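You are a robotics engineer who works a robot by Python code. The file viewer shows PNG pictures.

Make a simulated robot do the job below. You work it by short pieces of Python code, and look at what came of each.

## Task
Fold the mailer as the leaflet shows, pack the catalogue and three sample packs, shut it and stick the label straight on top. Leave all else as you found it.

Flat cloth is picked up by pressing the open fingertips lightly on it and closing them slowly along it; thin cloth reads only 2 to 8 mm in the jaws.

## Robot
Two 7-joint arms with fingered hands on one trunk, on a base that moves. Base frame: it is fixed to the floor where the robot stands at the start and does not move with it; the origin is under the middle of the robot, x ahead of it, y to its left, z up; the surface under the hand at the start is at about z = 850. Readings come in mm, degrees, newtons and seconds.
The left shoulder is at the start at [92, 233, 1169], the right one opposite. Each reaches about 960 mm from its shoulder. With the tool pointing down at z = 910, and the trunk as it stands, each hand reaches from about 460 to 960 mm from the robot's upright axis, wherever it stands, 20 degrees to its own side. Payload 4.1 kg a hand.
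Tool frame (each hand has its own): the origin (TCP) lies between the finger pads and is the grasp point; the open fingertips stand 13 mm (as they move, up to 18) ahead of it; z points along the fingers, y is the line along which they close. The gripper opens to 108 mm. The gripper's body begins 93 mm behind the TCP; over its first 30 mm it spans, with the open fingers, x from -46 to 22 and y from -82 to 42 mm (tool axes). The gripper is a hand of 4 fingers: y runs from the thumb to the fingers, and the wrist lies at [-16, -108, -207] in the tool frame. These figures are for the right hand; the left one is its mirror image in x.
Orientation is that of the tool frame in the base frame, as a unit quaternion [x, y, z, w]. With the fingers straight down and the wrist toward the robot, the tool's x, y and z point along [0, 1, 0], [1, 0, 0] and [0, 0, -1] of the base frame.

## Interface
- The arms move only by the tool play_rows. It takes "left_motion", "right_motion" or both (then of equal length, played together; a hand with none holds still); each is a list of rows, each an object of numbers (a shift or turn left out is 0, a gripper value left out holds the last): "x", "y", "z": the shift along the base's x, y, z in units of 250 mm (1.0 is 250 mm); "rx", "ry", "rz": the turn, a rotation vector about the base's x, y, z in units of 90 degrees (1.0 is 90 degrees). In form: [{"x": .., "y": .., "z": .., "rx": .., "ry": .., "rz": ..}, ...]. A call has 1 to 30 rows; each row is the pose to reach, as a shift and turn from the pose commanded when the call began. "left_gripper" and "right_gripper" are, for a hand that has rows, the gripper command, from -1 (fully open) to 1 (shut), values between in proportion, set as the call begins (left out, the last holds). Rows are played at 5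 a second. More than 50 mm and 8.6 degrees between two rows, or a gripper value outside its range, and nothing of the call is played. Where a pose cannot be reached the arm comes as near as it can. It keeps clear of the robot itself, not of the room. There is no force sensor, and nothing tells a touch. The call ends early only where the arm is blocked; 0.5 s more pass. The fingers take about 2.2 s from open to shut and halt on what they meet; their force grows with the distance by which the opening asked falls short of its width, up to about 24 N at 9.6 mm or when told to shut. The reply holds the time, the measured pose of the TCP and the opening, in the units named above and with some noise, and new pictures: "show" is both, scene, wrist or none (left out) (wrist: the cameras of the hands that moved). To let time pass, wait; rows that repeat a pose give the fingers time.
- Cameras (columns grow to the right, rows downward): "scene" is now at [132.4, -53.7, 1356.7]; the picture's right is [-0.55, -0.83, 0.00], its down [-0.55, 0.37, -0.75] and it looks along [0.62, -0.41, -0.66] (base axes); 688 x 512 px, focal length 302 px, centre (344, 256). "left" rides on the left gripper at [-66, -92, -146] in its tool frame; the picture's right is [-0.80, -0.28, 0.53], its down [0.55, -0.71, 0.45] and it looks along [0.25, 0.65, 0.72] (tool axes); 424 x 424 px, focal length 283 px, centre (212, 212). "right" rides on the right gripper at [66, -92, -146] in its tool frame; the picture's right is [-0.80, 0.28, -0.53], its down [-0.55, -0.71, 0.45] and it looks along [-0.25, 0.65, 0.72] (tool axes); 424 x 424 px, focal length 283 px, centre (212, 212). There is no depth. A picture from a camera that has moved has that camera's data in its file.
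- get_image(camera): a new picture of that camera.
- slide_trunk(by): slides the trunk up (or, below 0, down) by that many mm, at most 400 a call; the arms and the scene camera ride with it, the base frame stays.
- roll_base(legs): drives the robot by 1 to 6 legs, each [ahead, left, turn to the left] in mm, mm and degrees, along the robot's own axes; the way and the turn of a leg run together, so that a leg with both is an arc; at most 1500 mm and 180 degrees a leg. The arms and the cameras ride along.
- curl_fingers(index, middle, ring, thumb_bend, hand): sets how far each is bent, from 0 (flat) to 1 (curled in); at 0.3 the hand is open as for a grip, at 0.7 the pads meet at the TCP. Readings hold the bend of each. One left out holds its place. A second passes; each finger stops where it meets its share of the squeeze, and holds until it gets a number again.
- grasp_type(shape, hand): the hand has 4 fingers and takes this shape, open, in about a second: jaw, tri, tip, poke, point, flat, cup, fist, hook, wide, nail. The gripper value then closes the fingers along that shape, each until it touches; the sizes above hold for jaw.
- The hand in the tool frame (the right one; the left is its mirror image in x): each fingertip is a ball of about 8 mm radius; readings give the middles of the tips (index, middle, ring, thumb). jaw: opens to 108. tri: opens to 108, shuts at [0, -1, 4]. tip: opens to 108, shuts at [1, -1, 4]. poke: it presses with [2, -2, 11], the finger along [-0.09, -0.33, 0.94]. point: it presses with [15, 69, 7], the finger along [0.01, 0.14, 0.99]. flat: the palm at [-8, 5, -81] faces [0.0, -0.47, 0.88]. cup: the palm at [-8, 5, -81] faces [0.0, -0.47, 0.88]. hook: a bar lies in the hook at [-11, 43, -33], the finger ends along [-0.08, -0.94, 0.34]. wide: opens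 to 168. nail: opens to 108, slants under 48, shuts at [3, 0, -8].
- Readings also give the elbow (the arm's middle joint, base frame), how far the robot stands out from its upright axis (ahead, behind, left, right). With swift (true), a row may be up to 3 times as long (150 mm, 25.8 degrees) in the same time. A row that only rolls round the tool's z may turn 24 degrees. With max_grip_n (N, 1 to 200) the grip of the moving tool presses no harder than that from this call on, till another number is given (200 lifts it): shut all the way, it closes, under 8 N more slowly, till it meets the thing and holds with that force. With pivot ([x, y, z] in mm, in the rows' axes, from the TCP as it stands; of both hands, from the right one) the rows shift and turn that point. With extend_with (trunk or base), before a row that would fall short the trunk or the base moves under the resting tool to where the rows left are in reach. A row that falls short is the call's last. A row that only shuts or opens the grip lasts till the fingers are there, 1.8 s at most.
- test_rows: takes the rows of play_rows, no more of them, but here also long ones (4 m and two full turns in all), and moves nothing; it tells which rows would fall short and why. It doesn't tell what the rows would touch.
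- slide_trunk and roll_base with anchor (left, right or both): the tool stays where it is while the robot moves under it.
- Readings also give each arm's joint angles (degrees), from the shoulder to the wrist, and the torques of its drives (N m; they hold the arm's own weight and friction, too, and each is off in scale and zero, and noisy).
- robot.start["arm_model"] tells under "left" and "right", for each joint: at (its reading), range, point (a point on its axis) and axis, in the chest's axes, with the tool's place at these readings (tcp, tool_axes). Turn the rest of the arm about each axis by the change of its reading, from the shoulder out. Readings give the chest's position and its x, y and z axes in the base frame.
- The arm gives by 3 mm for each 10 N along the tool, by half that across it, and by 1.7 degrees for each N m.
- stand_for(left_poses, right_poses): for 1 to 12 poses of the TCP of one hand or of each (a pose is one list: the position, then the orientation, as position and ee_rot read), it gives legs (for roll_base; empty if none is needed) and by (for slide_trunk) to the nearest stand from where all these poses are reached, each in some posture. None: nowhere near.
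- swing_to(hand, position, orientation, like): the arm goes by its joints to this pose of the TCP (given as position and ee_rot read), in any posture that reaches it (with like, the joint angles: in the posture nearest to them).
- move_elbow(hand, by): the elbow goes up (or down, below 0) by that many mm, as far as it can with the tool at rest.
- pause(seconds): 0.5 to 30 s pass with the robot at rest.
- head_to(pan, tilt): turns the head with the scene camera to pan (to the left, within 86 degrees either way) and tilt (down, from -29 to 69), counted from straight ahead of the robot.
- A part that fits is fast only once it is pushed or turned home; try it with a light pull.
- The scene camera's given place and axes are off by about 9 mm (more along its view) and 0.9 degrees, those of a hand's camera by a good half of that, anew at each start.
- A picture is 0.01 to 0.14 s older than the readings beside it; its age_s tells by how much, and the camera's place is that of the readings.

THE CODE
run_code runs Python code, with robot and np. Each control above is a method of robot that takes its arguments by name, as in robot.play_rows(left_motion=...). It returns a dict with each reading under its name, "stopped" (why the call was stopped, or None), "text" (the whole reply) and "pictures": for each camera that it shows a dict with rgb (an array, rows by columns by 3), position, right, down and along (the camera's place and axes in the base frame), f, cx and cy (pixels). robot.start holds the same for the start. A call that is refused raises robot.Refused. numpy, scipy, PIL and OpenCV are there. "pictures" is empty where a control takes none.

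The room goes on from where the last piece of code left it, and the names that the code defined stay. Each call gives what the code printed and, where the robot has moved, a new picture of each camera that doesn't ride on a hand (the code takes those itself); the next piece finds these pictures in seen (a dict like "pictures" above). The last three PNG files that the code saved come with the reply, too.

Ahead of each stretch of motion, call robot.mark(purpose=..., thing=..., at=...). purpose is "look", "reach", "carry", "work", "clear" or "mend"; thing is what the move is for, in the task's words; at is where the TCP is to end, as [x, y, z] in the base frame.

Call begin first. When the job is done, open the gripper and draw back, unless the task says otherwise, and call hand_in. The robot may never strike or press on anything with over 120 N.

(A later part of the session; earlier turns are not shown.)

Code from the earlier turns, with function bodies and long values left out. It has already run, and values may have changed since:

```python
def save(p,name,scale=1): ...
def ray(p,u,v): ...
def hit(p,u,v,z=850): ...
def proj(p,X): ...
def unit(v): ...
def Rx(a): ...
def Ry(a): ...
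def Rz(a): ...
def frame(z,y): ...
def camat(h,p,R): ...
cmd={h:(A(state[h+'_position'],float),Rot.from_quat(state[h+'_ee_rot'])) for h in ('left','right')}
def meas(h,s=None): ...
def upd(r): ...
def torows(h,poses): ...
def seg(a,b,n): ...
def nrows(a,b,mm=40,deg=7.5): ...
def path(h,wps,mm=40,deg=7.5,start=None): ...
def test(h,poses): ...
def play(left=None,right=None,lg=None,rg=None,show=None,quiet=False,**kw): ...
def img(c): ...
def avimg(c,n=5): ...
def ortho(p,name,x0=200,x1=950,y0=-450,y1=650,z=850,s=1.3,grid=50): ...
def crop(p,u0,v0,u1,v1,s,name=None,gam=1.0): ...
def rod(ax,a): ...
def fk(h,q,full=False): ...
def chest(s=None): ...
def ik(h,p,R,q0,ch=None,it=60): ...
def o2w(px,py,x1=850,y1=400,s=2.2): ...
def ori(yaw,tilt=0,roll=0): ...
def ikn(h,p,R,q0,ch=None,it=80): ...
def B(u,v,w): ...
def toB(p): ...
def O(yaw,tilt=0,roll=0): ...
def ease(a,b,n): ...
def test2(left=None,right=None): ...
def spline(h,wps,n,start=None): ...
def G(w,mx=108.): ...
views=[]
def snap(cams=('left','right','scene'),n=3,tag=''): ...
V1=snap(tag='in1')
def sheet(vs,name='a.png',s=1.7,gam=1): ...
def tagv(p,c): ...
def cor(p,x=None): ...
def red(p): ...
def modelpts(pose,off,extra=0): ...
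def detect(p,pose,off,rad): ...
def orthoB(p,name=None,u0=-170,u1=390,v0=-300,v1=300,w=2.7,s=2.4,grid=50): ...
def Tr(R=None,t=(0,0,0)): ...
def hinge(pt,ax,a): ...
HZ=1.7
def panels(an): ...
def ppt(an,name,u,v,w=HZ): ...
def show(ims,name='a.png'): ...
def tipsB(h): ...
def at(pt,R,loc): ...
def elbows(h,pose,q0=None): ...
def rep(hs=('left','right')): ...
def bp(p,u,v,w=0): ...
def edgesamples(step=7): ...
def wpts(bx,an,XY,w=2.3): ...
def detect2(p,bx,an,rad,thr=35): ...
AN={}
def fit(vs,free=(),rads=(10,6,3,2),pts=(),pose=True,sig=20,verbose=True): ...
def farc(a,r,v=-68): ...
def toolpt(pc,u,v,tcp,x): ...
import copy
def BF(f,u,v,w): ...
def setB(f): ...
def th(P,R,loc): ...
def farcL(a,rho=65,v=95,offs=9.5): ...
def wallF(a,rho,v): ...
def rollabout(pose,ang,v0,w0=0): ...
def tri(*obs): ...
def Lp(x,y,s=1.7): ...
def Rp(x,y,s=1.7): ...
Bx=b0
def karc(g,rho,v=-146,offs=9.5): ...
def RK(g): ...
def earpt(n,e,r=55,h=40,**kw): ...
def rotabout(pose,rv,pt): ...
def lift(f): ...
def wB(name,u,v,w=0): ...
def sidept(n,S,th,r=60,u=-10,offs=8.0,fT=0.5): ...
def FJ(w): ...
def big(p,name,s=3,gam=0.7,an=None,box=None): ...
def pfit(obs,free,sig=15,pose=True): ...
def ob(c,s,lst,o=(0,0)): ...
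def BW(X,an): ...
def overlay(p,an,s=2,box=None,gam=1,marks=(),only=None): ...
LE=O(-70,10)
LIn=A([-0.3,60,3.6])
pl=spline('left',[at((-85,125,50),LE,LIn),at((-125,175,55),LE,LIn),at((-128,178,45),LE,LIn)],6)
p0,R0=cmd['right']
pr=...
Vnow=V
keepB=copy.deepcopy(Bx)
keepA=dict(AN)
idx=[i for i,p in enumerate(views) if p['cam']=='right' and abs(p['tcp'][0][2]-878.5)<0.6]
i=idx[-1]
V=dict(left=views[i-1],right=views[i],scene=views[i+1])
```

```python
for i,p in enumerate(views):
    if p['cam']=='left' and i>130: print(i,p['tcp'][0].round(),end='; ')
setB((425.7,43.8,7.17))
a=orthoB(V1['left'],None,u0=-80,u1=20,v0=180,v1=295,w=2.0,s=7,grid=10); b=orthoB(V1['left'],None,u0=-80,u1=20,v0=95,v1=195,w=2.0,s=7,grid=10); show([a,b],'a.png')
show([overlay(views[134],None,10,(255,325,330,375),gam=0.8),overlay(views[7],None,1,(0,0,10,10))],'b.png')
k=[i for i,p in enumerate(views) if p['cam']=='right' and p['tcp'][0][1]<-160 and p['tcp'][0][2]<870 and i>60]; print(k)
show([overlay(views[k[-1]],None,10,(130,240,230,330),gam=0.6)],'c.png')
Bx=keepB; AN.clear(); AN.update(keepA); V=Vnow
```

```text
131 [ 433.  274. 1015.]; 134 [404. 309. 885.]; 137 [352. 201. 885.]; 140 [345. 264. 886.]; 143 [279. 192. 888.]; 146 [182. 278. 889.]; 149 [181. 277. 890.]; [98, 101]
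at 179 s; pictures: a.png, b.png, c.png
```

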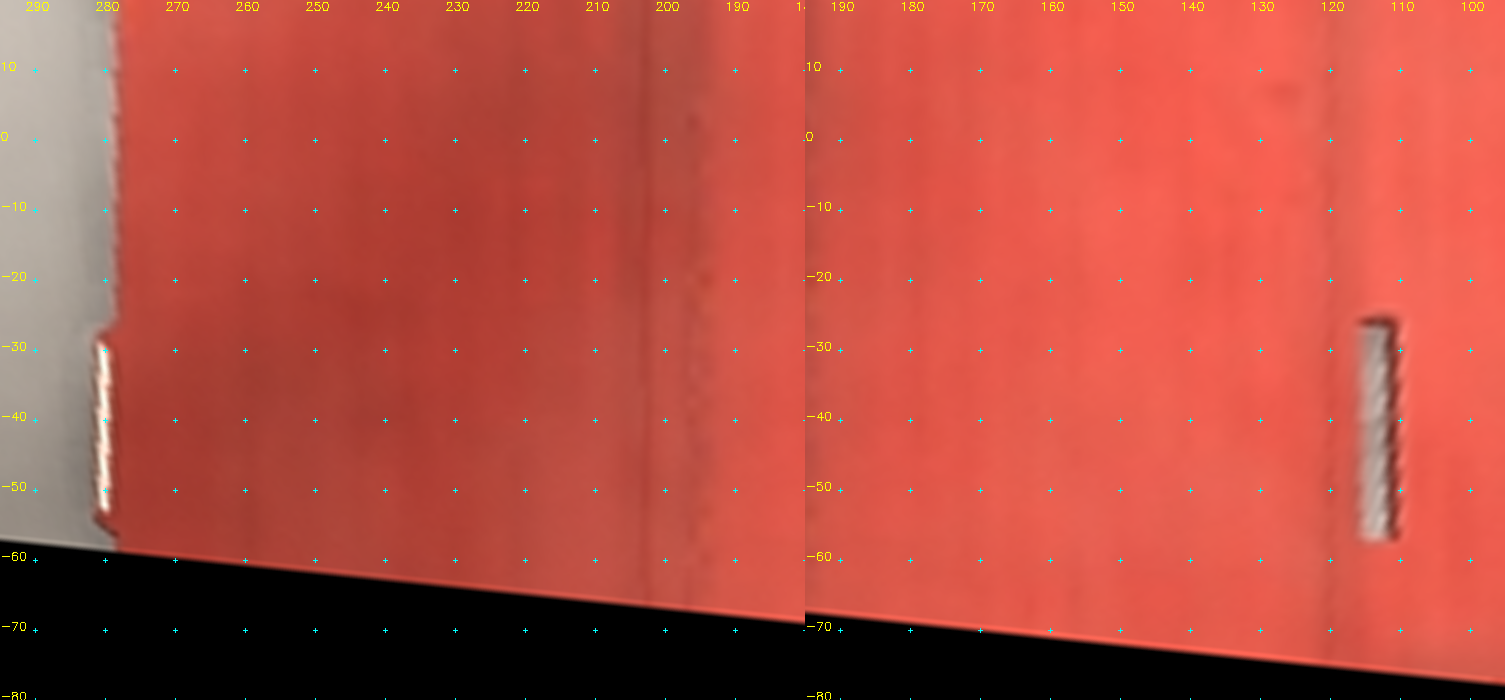

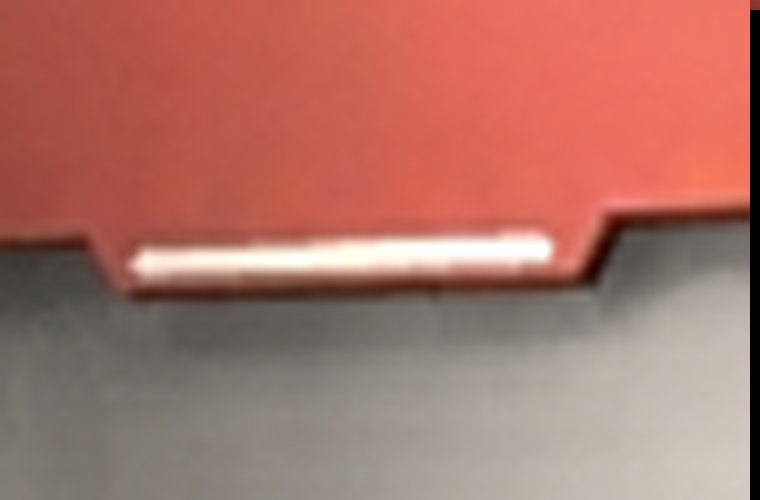

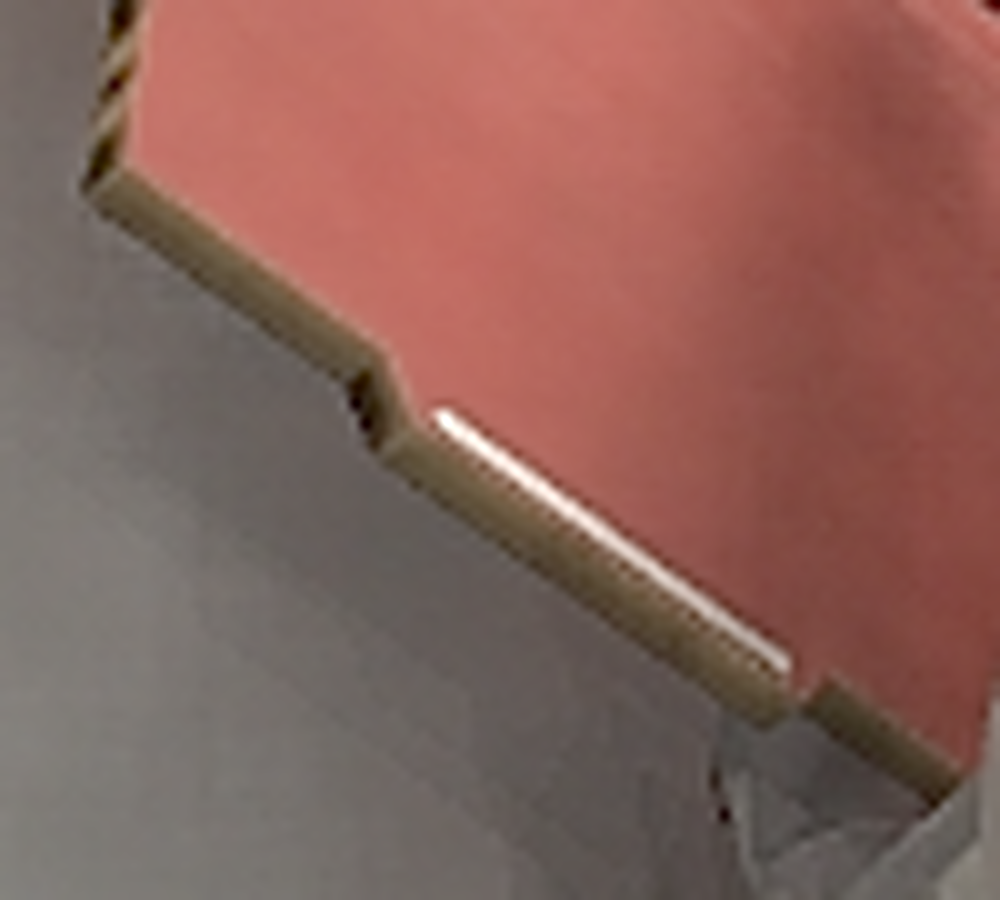

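```python
import inspect
_old=panels
def panels(an):
    g=lambda k:an.get(k,0); out=_old(an)
    for s,n in ((1,'L'),(-1,'R')):
        m=lambda P:[(a,b*s) for a,b in P]; ax=(s,0,0)
        S=hinge((0,120.4*s,HZ),ax,g('S'+n)); T_=S@hinge((0,196.5*s,HZ),ax,g('T'+n)); In=T_@hinge((0,203.5*s,HZ),ax,g('I'+n))
        out['S'+n]=(S,m([(-77,120.5),(-77,196.5),(77,196.5),(77,120.5)])); out['T'+n]=(T_,m([(-73,196.5),(-73,203.5),(73,203.5),(73,196.5)]))
        out['I'+n]=(In,[(a,b if abs(b)>206 else 203.5*s) for a,b in out['I'+n][1]])
    return out
V=snap(n=2); big(V['right'],'b.png',3); big(V['scene'],'c.png',5,box=(200,150,440,350))
```

```text
at 179 s; pictures: b.png, c.png
```

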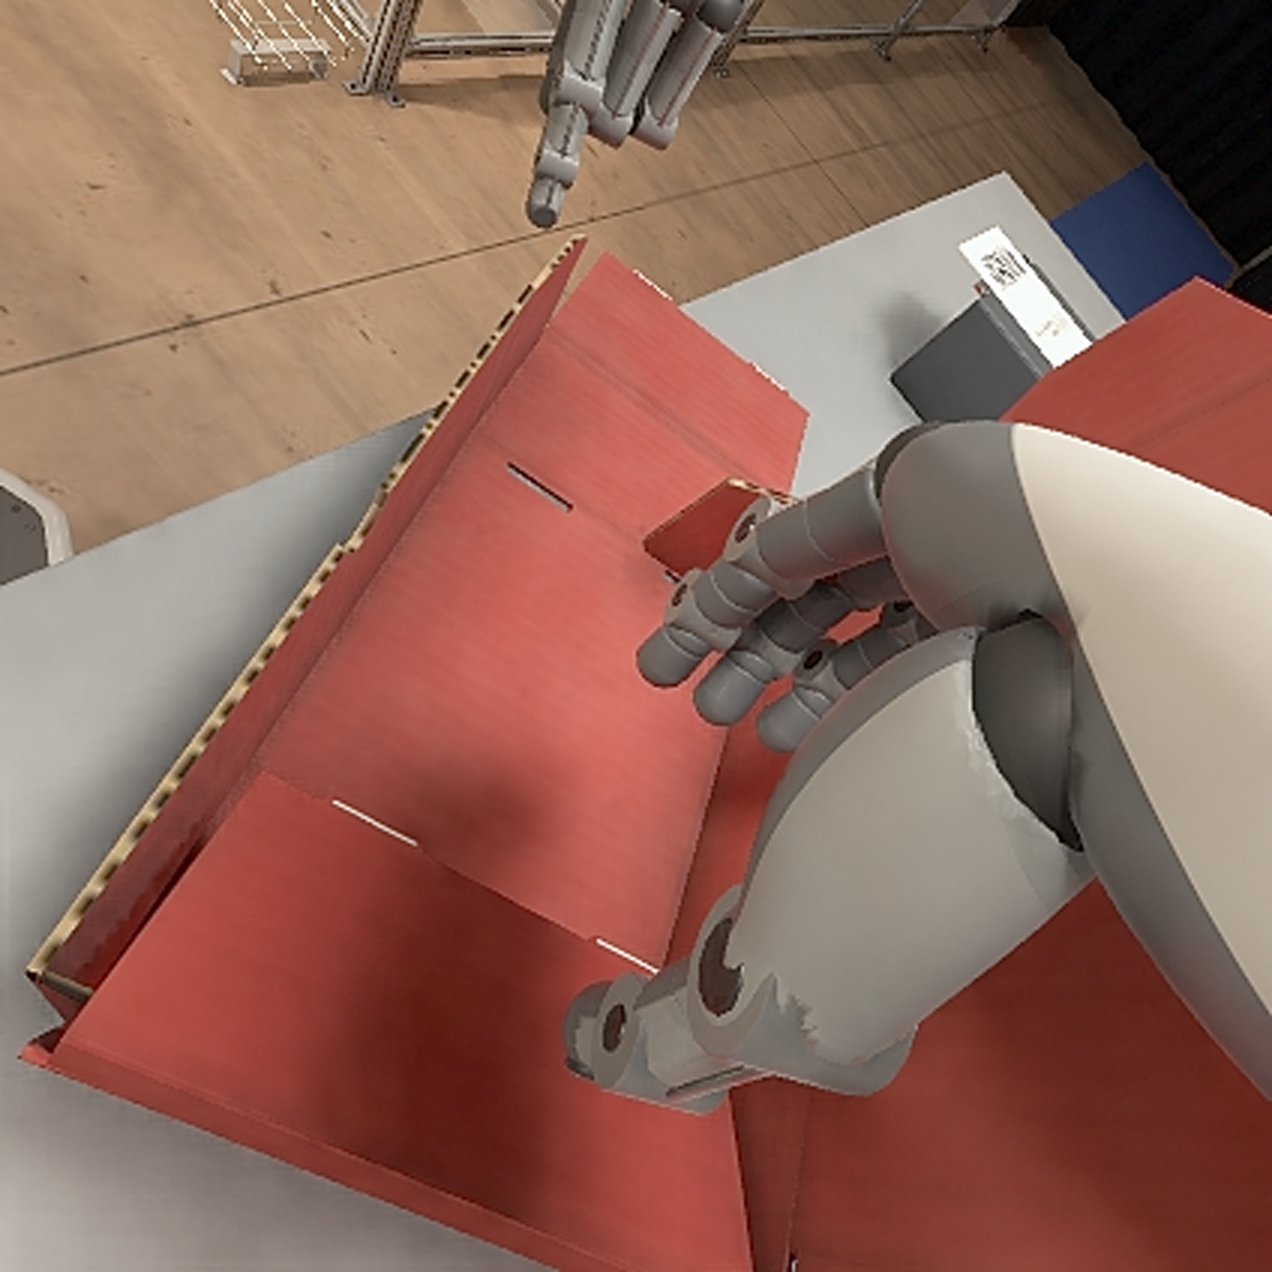

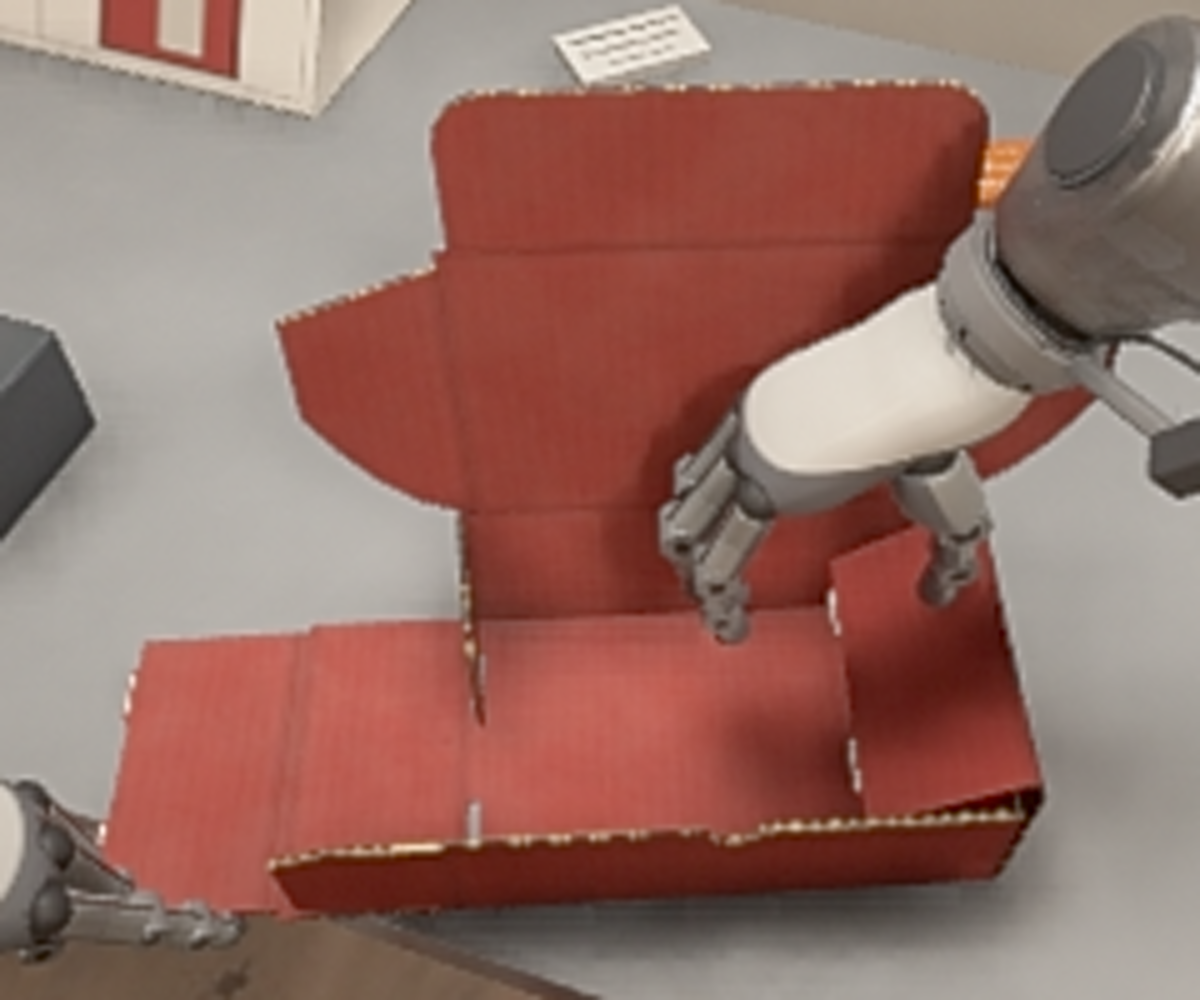

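```python
V=snap()
big(V['scene'],'s.png',5,0.8,None,(200,150,460,360))
big(V['right'],'r.png',3,0.7)
big(V['left'],'l.png',3,0.7)
```

```text
at 179 s; pictures: s.png, r.png, l.png
```

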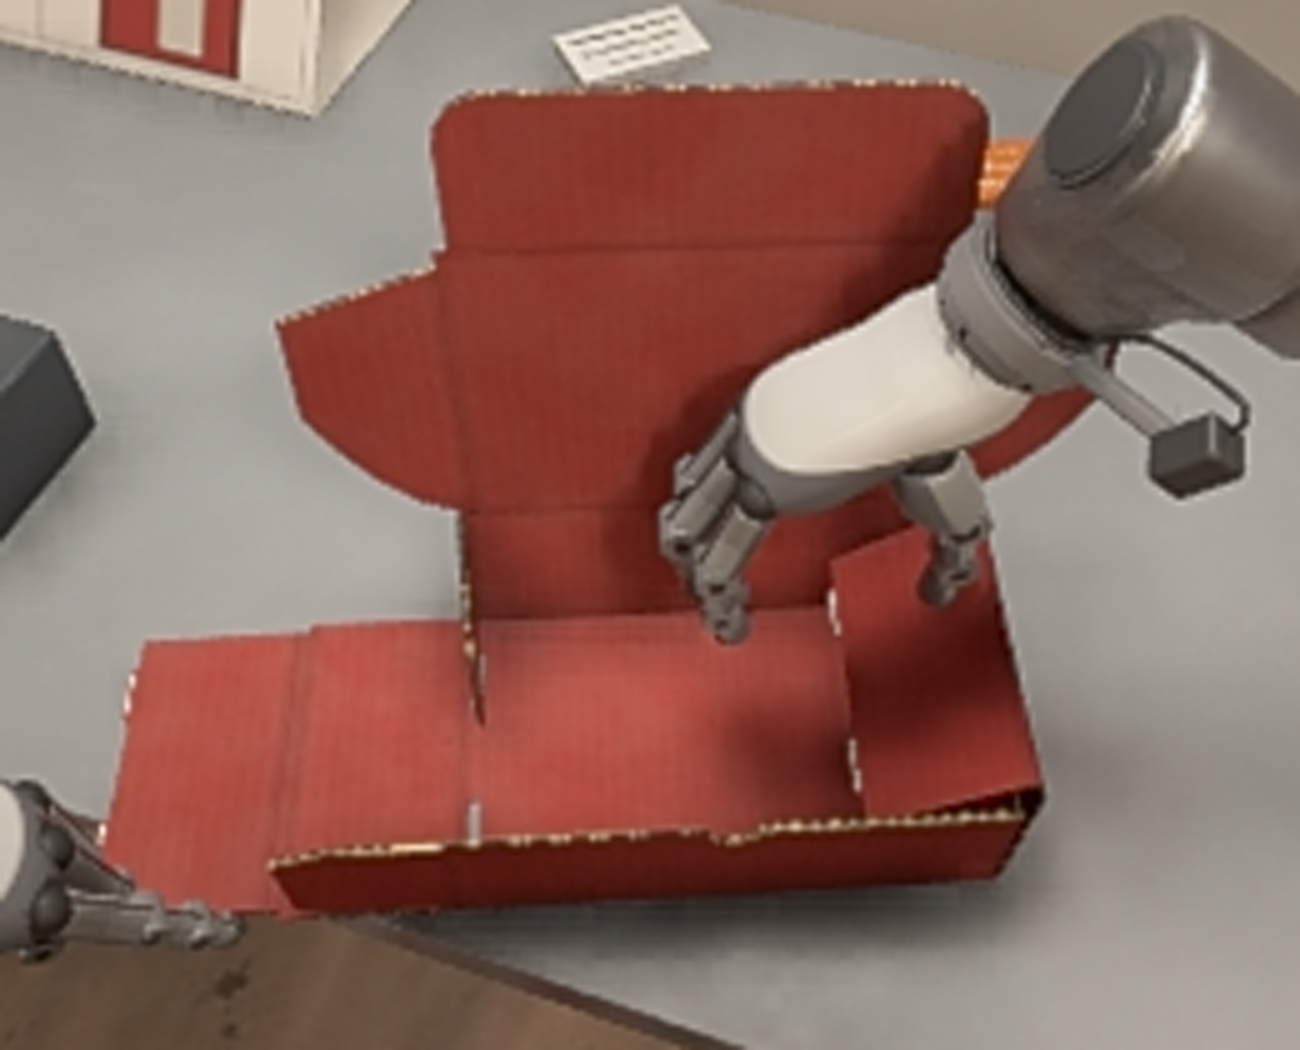

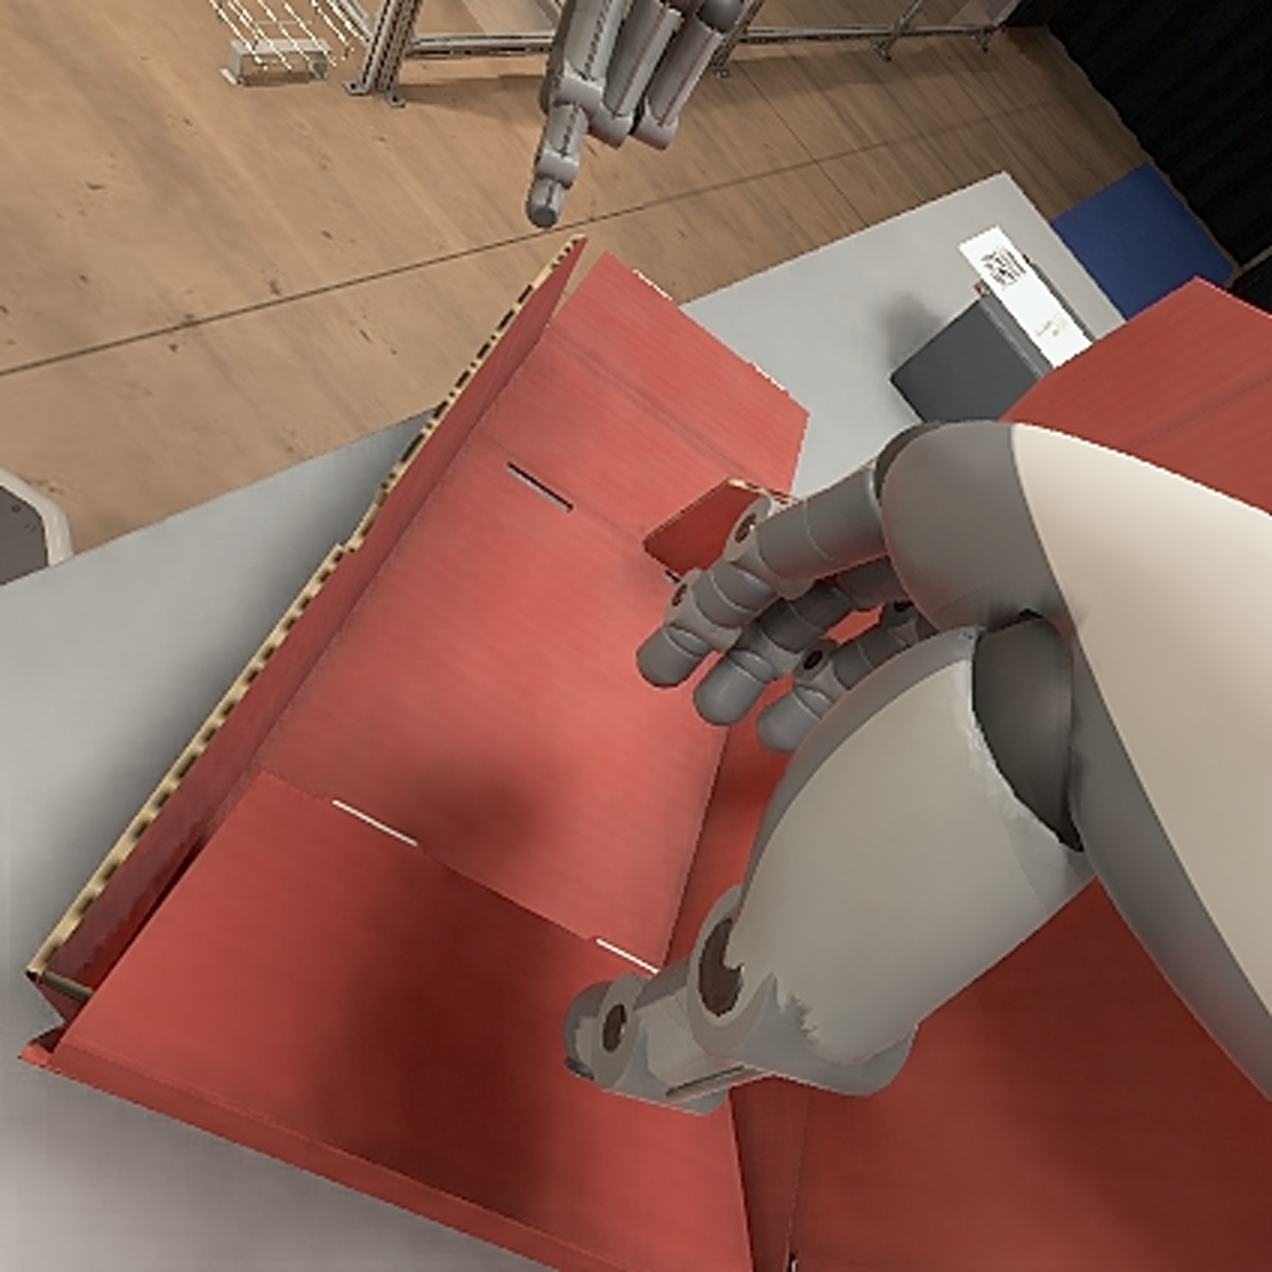

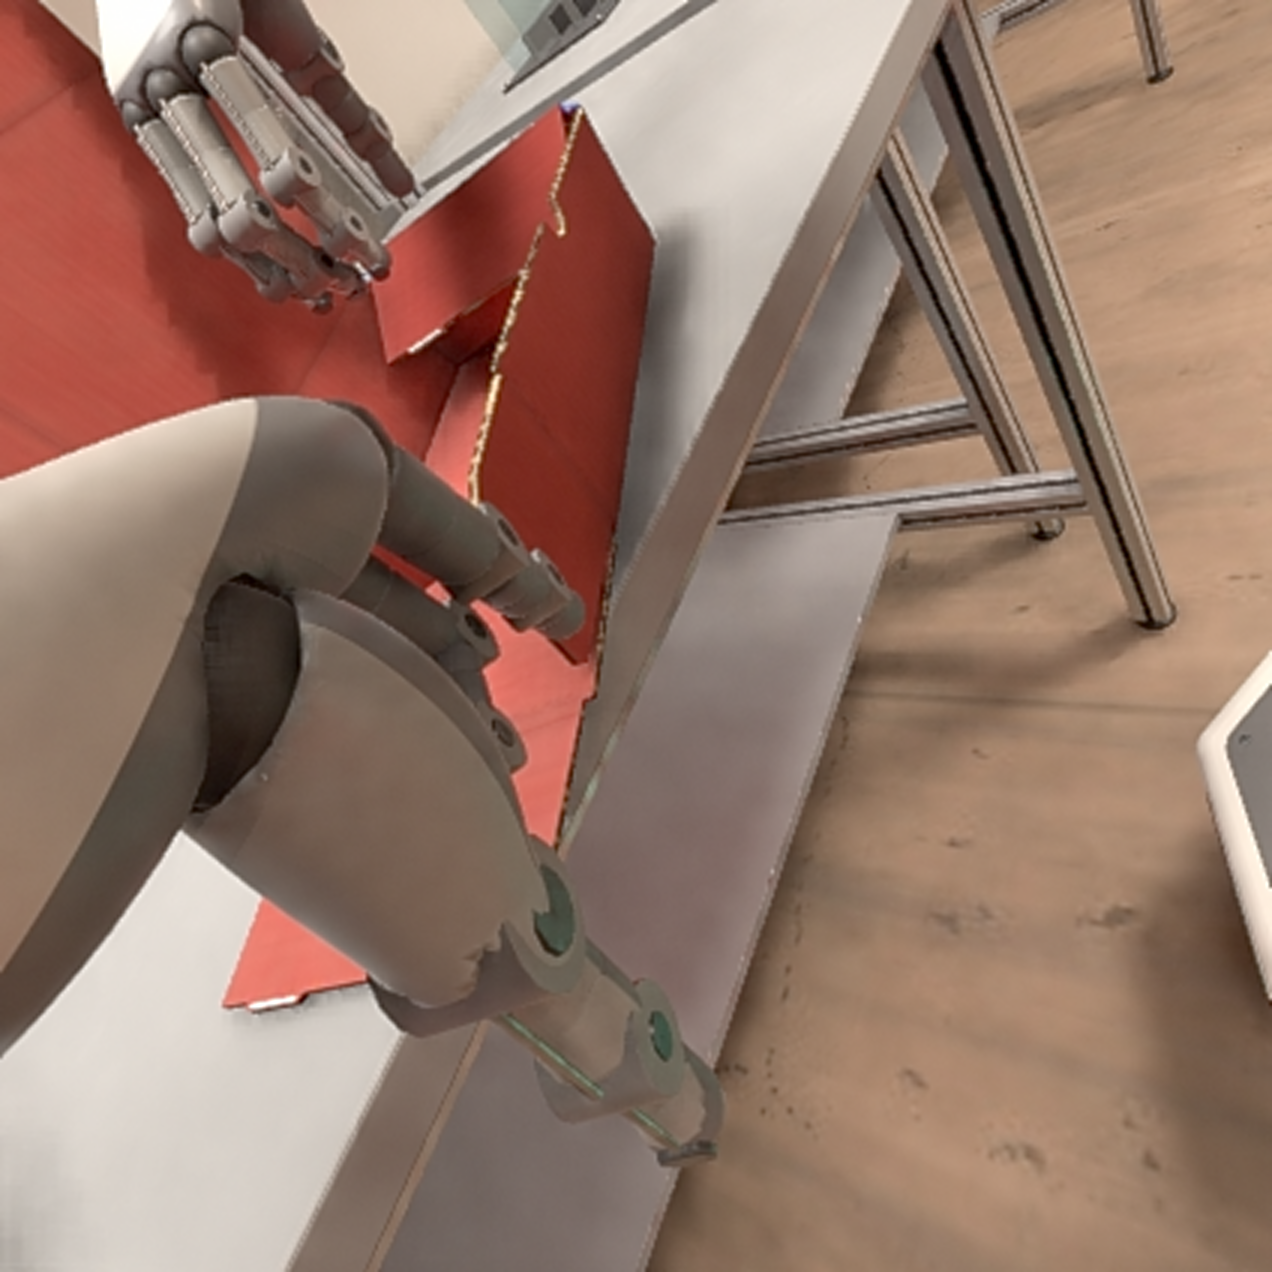

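```python
AN.update(SR=80,TR=65,IR=65)
obs=ob('right',3,[('base',(-56,113.5),(507,464)),('base',(-24,113.5),(572,510)),('IL',(-70.5,278.5),(604,252)),('IL',(70.5,278.5),(809,412)),('IR',(-70.5,-278.5),(261,772)),('F',(-152.8,-117.5),(30,973)),('SR',(-77,-196.5),(20,1055)),('eFL',(-135.5,189.5),(582,237)),('IR',(-53,-280.5),(334,801)),('IR',(-26,-280.5),(416,844)),('IR',(26,-280.5),(597,940)),('IR',(-73,-203.5),(52,1061))])
obs+=ob('scene',5,[('IL',(70.5,278.5),(146,642)),('base',(-77,-120.5),(996,876)),('F',(-152.8,-117.5),(1022,815)),('IR',(70.5,-278.5),(832,562)),('IR',(-70.5,-278.5),(864,812)),('lid',(301,109.5),(436,255)),('WL',(271,177),(279,325))],(200,150))
obs+=ob('left',3,[('IL',(70.5,278.5),(223,1005)),('IR',(70.5,-278.5),(388,362)),('F',(-152.8,-117.5),(581,108))])
pfit(obs,['F','K','lid','WL','SR','TR','IR','eFL'],sig=20)
big(V['scene'],'s.png',5,0.8,AN,(200,150,460,360))
big(V['right'],'r.png',3,0.7,AN)
rep()
```

```text
box [349.2, 39.1, 10.6] {'F': 84.4, 'K': 80.7, 'lid': 6.2, 'WL': 3.4, 'SR': 83.5, 'TR': 19.9, 'IR': 102.9, 'eFL': 0.7} res [1.0, 0.4, 0.5, 1.1, 0.4, 0.4, 1.2, 2.1, 1.1, 4.2, 1.0, 1.6, 0.2, 0.5, 0.3, 1.3, 2.4, 0.4, 0.7, 1.6, 2.3, 0.8]
left tcpB [-121.5  264.3   38.5] err [-0.1 -1.4  0.4] rot [-0.2  0.1  0.3] w 105.6 tipsB [[-102.0, 207.5, 45.9], [-116.2, 279.9, 87.4], [-102.1, 290.0, 96.1], [-135.0, 323.4, 26.3]] 
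    loc [[0.0, 60.5, 3.3], [10.0, -4.2, -50.5], [26.5, -7.5, -59.9], [6.5, -61.5, 1.4]] tq [10.71, 12.97, 5.01, 7.36, -0.86, 0.99, -0.36] elb [-102.0, 618.8, 1225.5]
right tcpB [  4.7 -49.2 109.5] err [-0.9 -2.2  3.5] rot [-0.2  0.2 -0. ] w 71.7 tipsB [[-4.0, -5.4, 102.7], [15.7, -5.9, 103.0], [33.5, -6.1, 106.7], [8.6, -93.7, 109.1]] 
    loc [[9.6, 43.9, 4.4], [-10.1, 43.8, 4.0], [-27.9, 43.8, 0.3], [-4.9, -44.3, 2.9]] tq [20.71, 6.96, 7.26, 0.73, 0.34, -0.09, -0.03] elb [325.0, -335.3, 1408.1]
at 179 s; pictures: s.png, r.png
```

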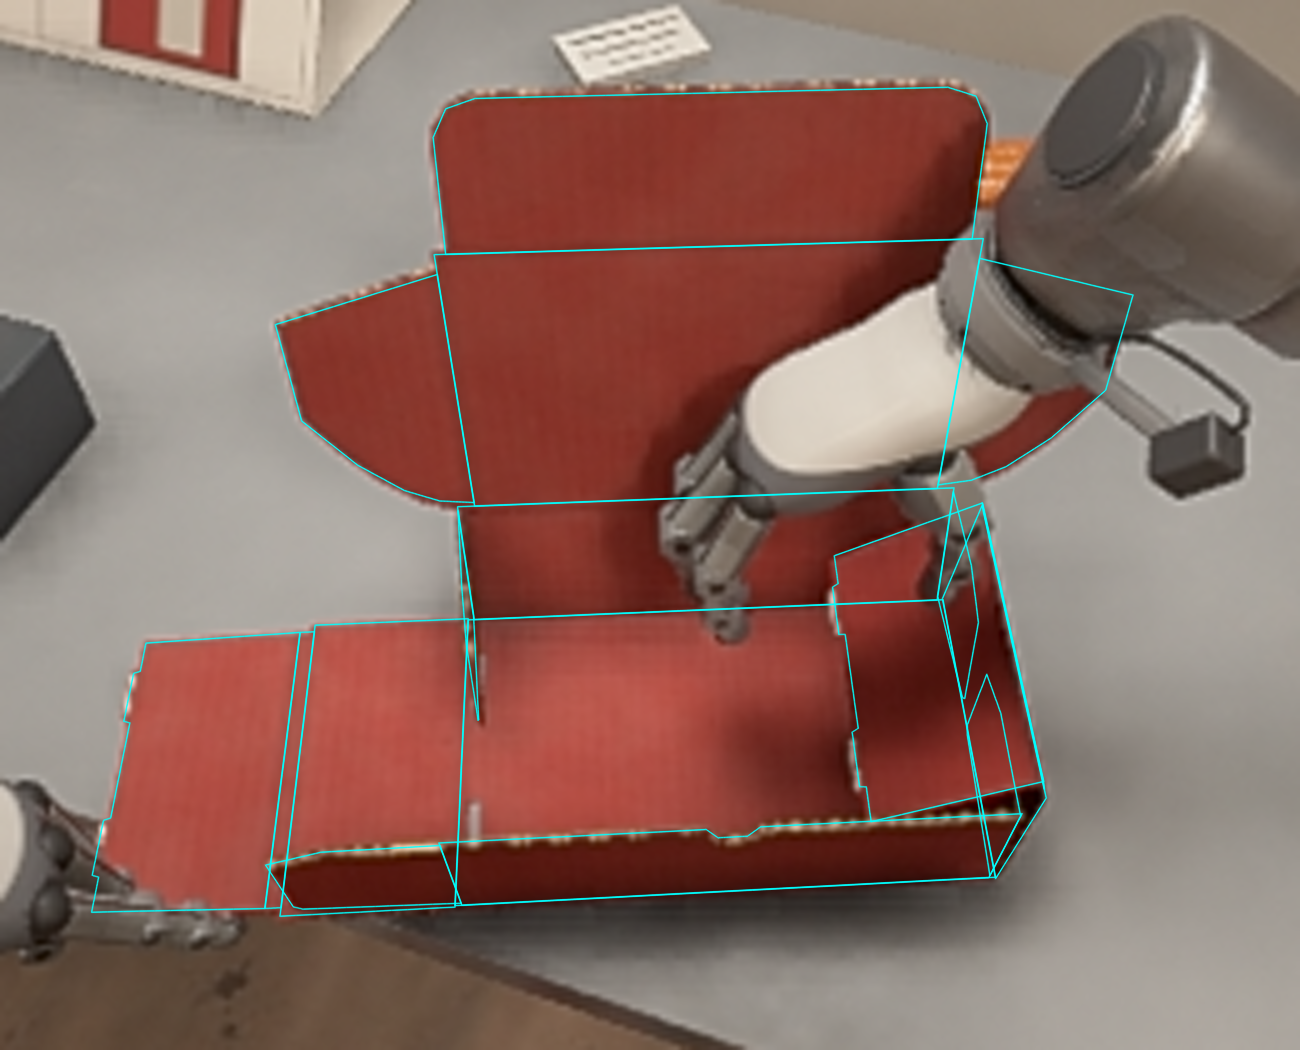

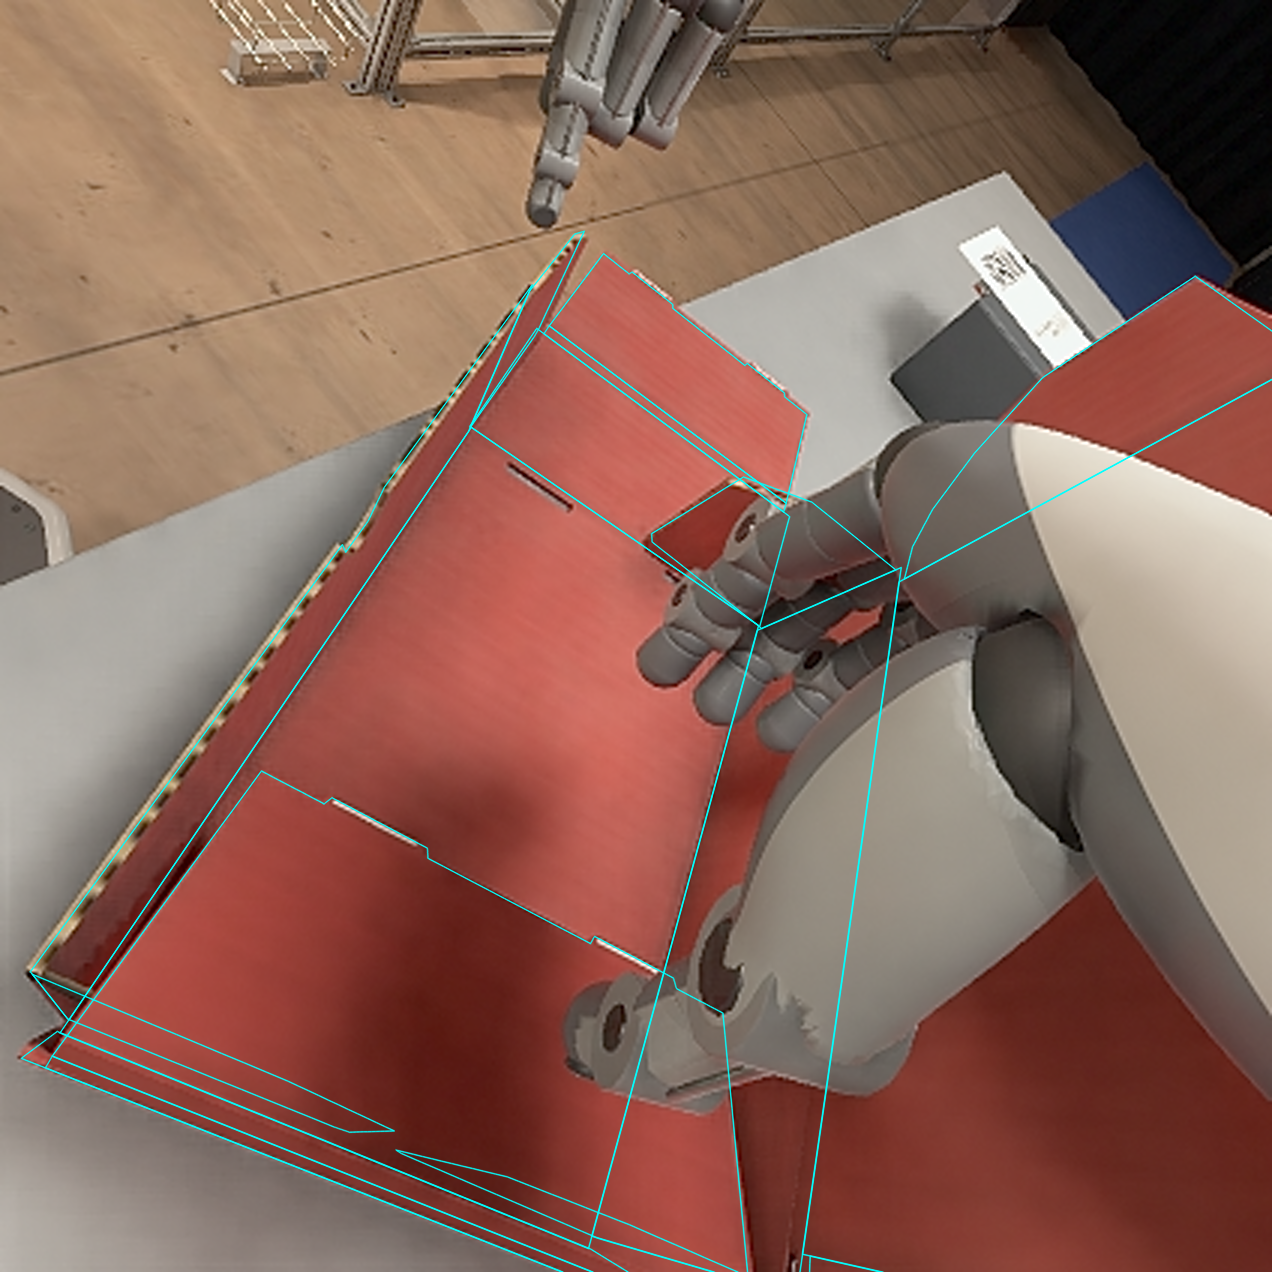

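```python
print('HZ',HZ)
cmd['right']=meas('right')
RJ=O(85,0)
robot.mark(purpose='mend',thing='right inner wall of the mailer',at=B(-5,-117,24).round().tolist())
p1=spline('right',[(B(-2,-92,106),RJ),(B(-5,-106,74),RJ)],5)
print(test('right',p1+[(B(-5,-117,24),RJ)]))
play(right=p1,rg=G(52))
p2=[(B(-5,v,w),RJ) for v,w in ((-108,62),(-111,51),(-114,42),(-116,36),(-117,33),(-117,33),(-117,32),(-117,30),(-117,27),(-117,24))]
play(right=p2,rg=1)
rep()
V=snap()
big(V['scene'],'s.png',5,0.8,None,(200,150,460,360))
big(V['right'],'r.png',3,0.6)
big(V['left'],'l.png',3,0.7)
```

```text
HZ 1.7
every row is in reach
right fingertips at the last pose, as now bent (base frame): [[353.0, -32.0, 869.0], [372.0, -30.0, 869.0], [390.0, -29.0, 873.0], [376.0, -118.0, 869.0]]
right at [364.2 -63.7 922.9] err [ 0.5  2.3 -2.1] 0.2 w 51.2 q [93.5, 56.2, -131.4, 111.7, -10.6, 10.3, 79.6] elb [310.8, -404.4, 1362.5]
right at [366.4 -75.  881.2] err [0.7 1.8 6.2] 0.5 w 31.6 q [86.1, 55.7, -128.6, 107.5, -11.1, 10.3, 75.3] elb [310.1, -411.4, 1317.5]
left tcpB [-121.7  264.7   37.8] err [-0.3 -1.  -0.3] rot [-0.2  0.   0.3] w 105.6 tipsB [[-102.1, 207.9, 45.3], [-116.4, 280.4, 86.7], [-102.4, 290.4, 95.4], [-135.1, 323.9, 25.5]] 
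    loc [[0.0, 60.5, 3.3], [10.0, -4.2, -50.5], [26.5, -7.5, -59.9], [6.5, -61.5, 1.4]] tq [11.36, 11.82, 4.46, 7.28, -0.85, 0.88, -0.32] elb [-101.3, 618.0, 1229.3]
right tcpB [  -4.  -115.3   30.2] err [1.  1.7 6.2] rot [ 0.2 -0.5  0.1] w 31.6 tipsB [[-10.2, -93.2, 25.8], [8.3, -92.5, 28.4], [25.0, -94.1, 30.9], [-5.2, -135.5, 28.7]] 
    loc [[8.1, 21.5, 4.4], [-10.2, 23.8, 2.0], [-27.0, 23.6, -0.4], [-0.5, -20.2, 1.4]] tq [10.98, 3.88, 0.08, 0.8, -0.13, -0.72, -0.15] elb [310.1, -411.4, 1317.5]
at 182 s; pictures: scene, s.png, r.png, l.png
```

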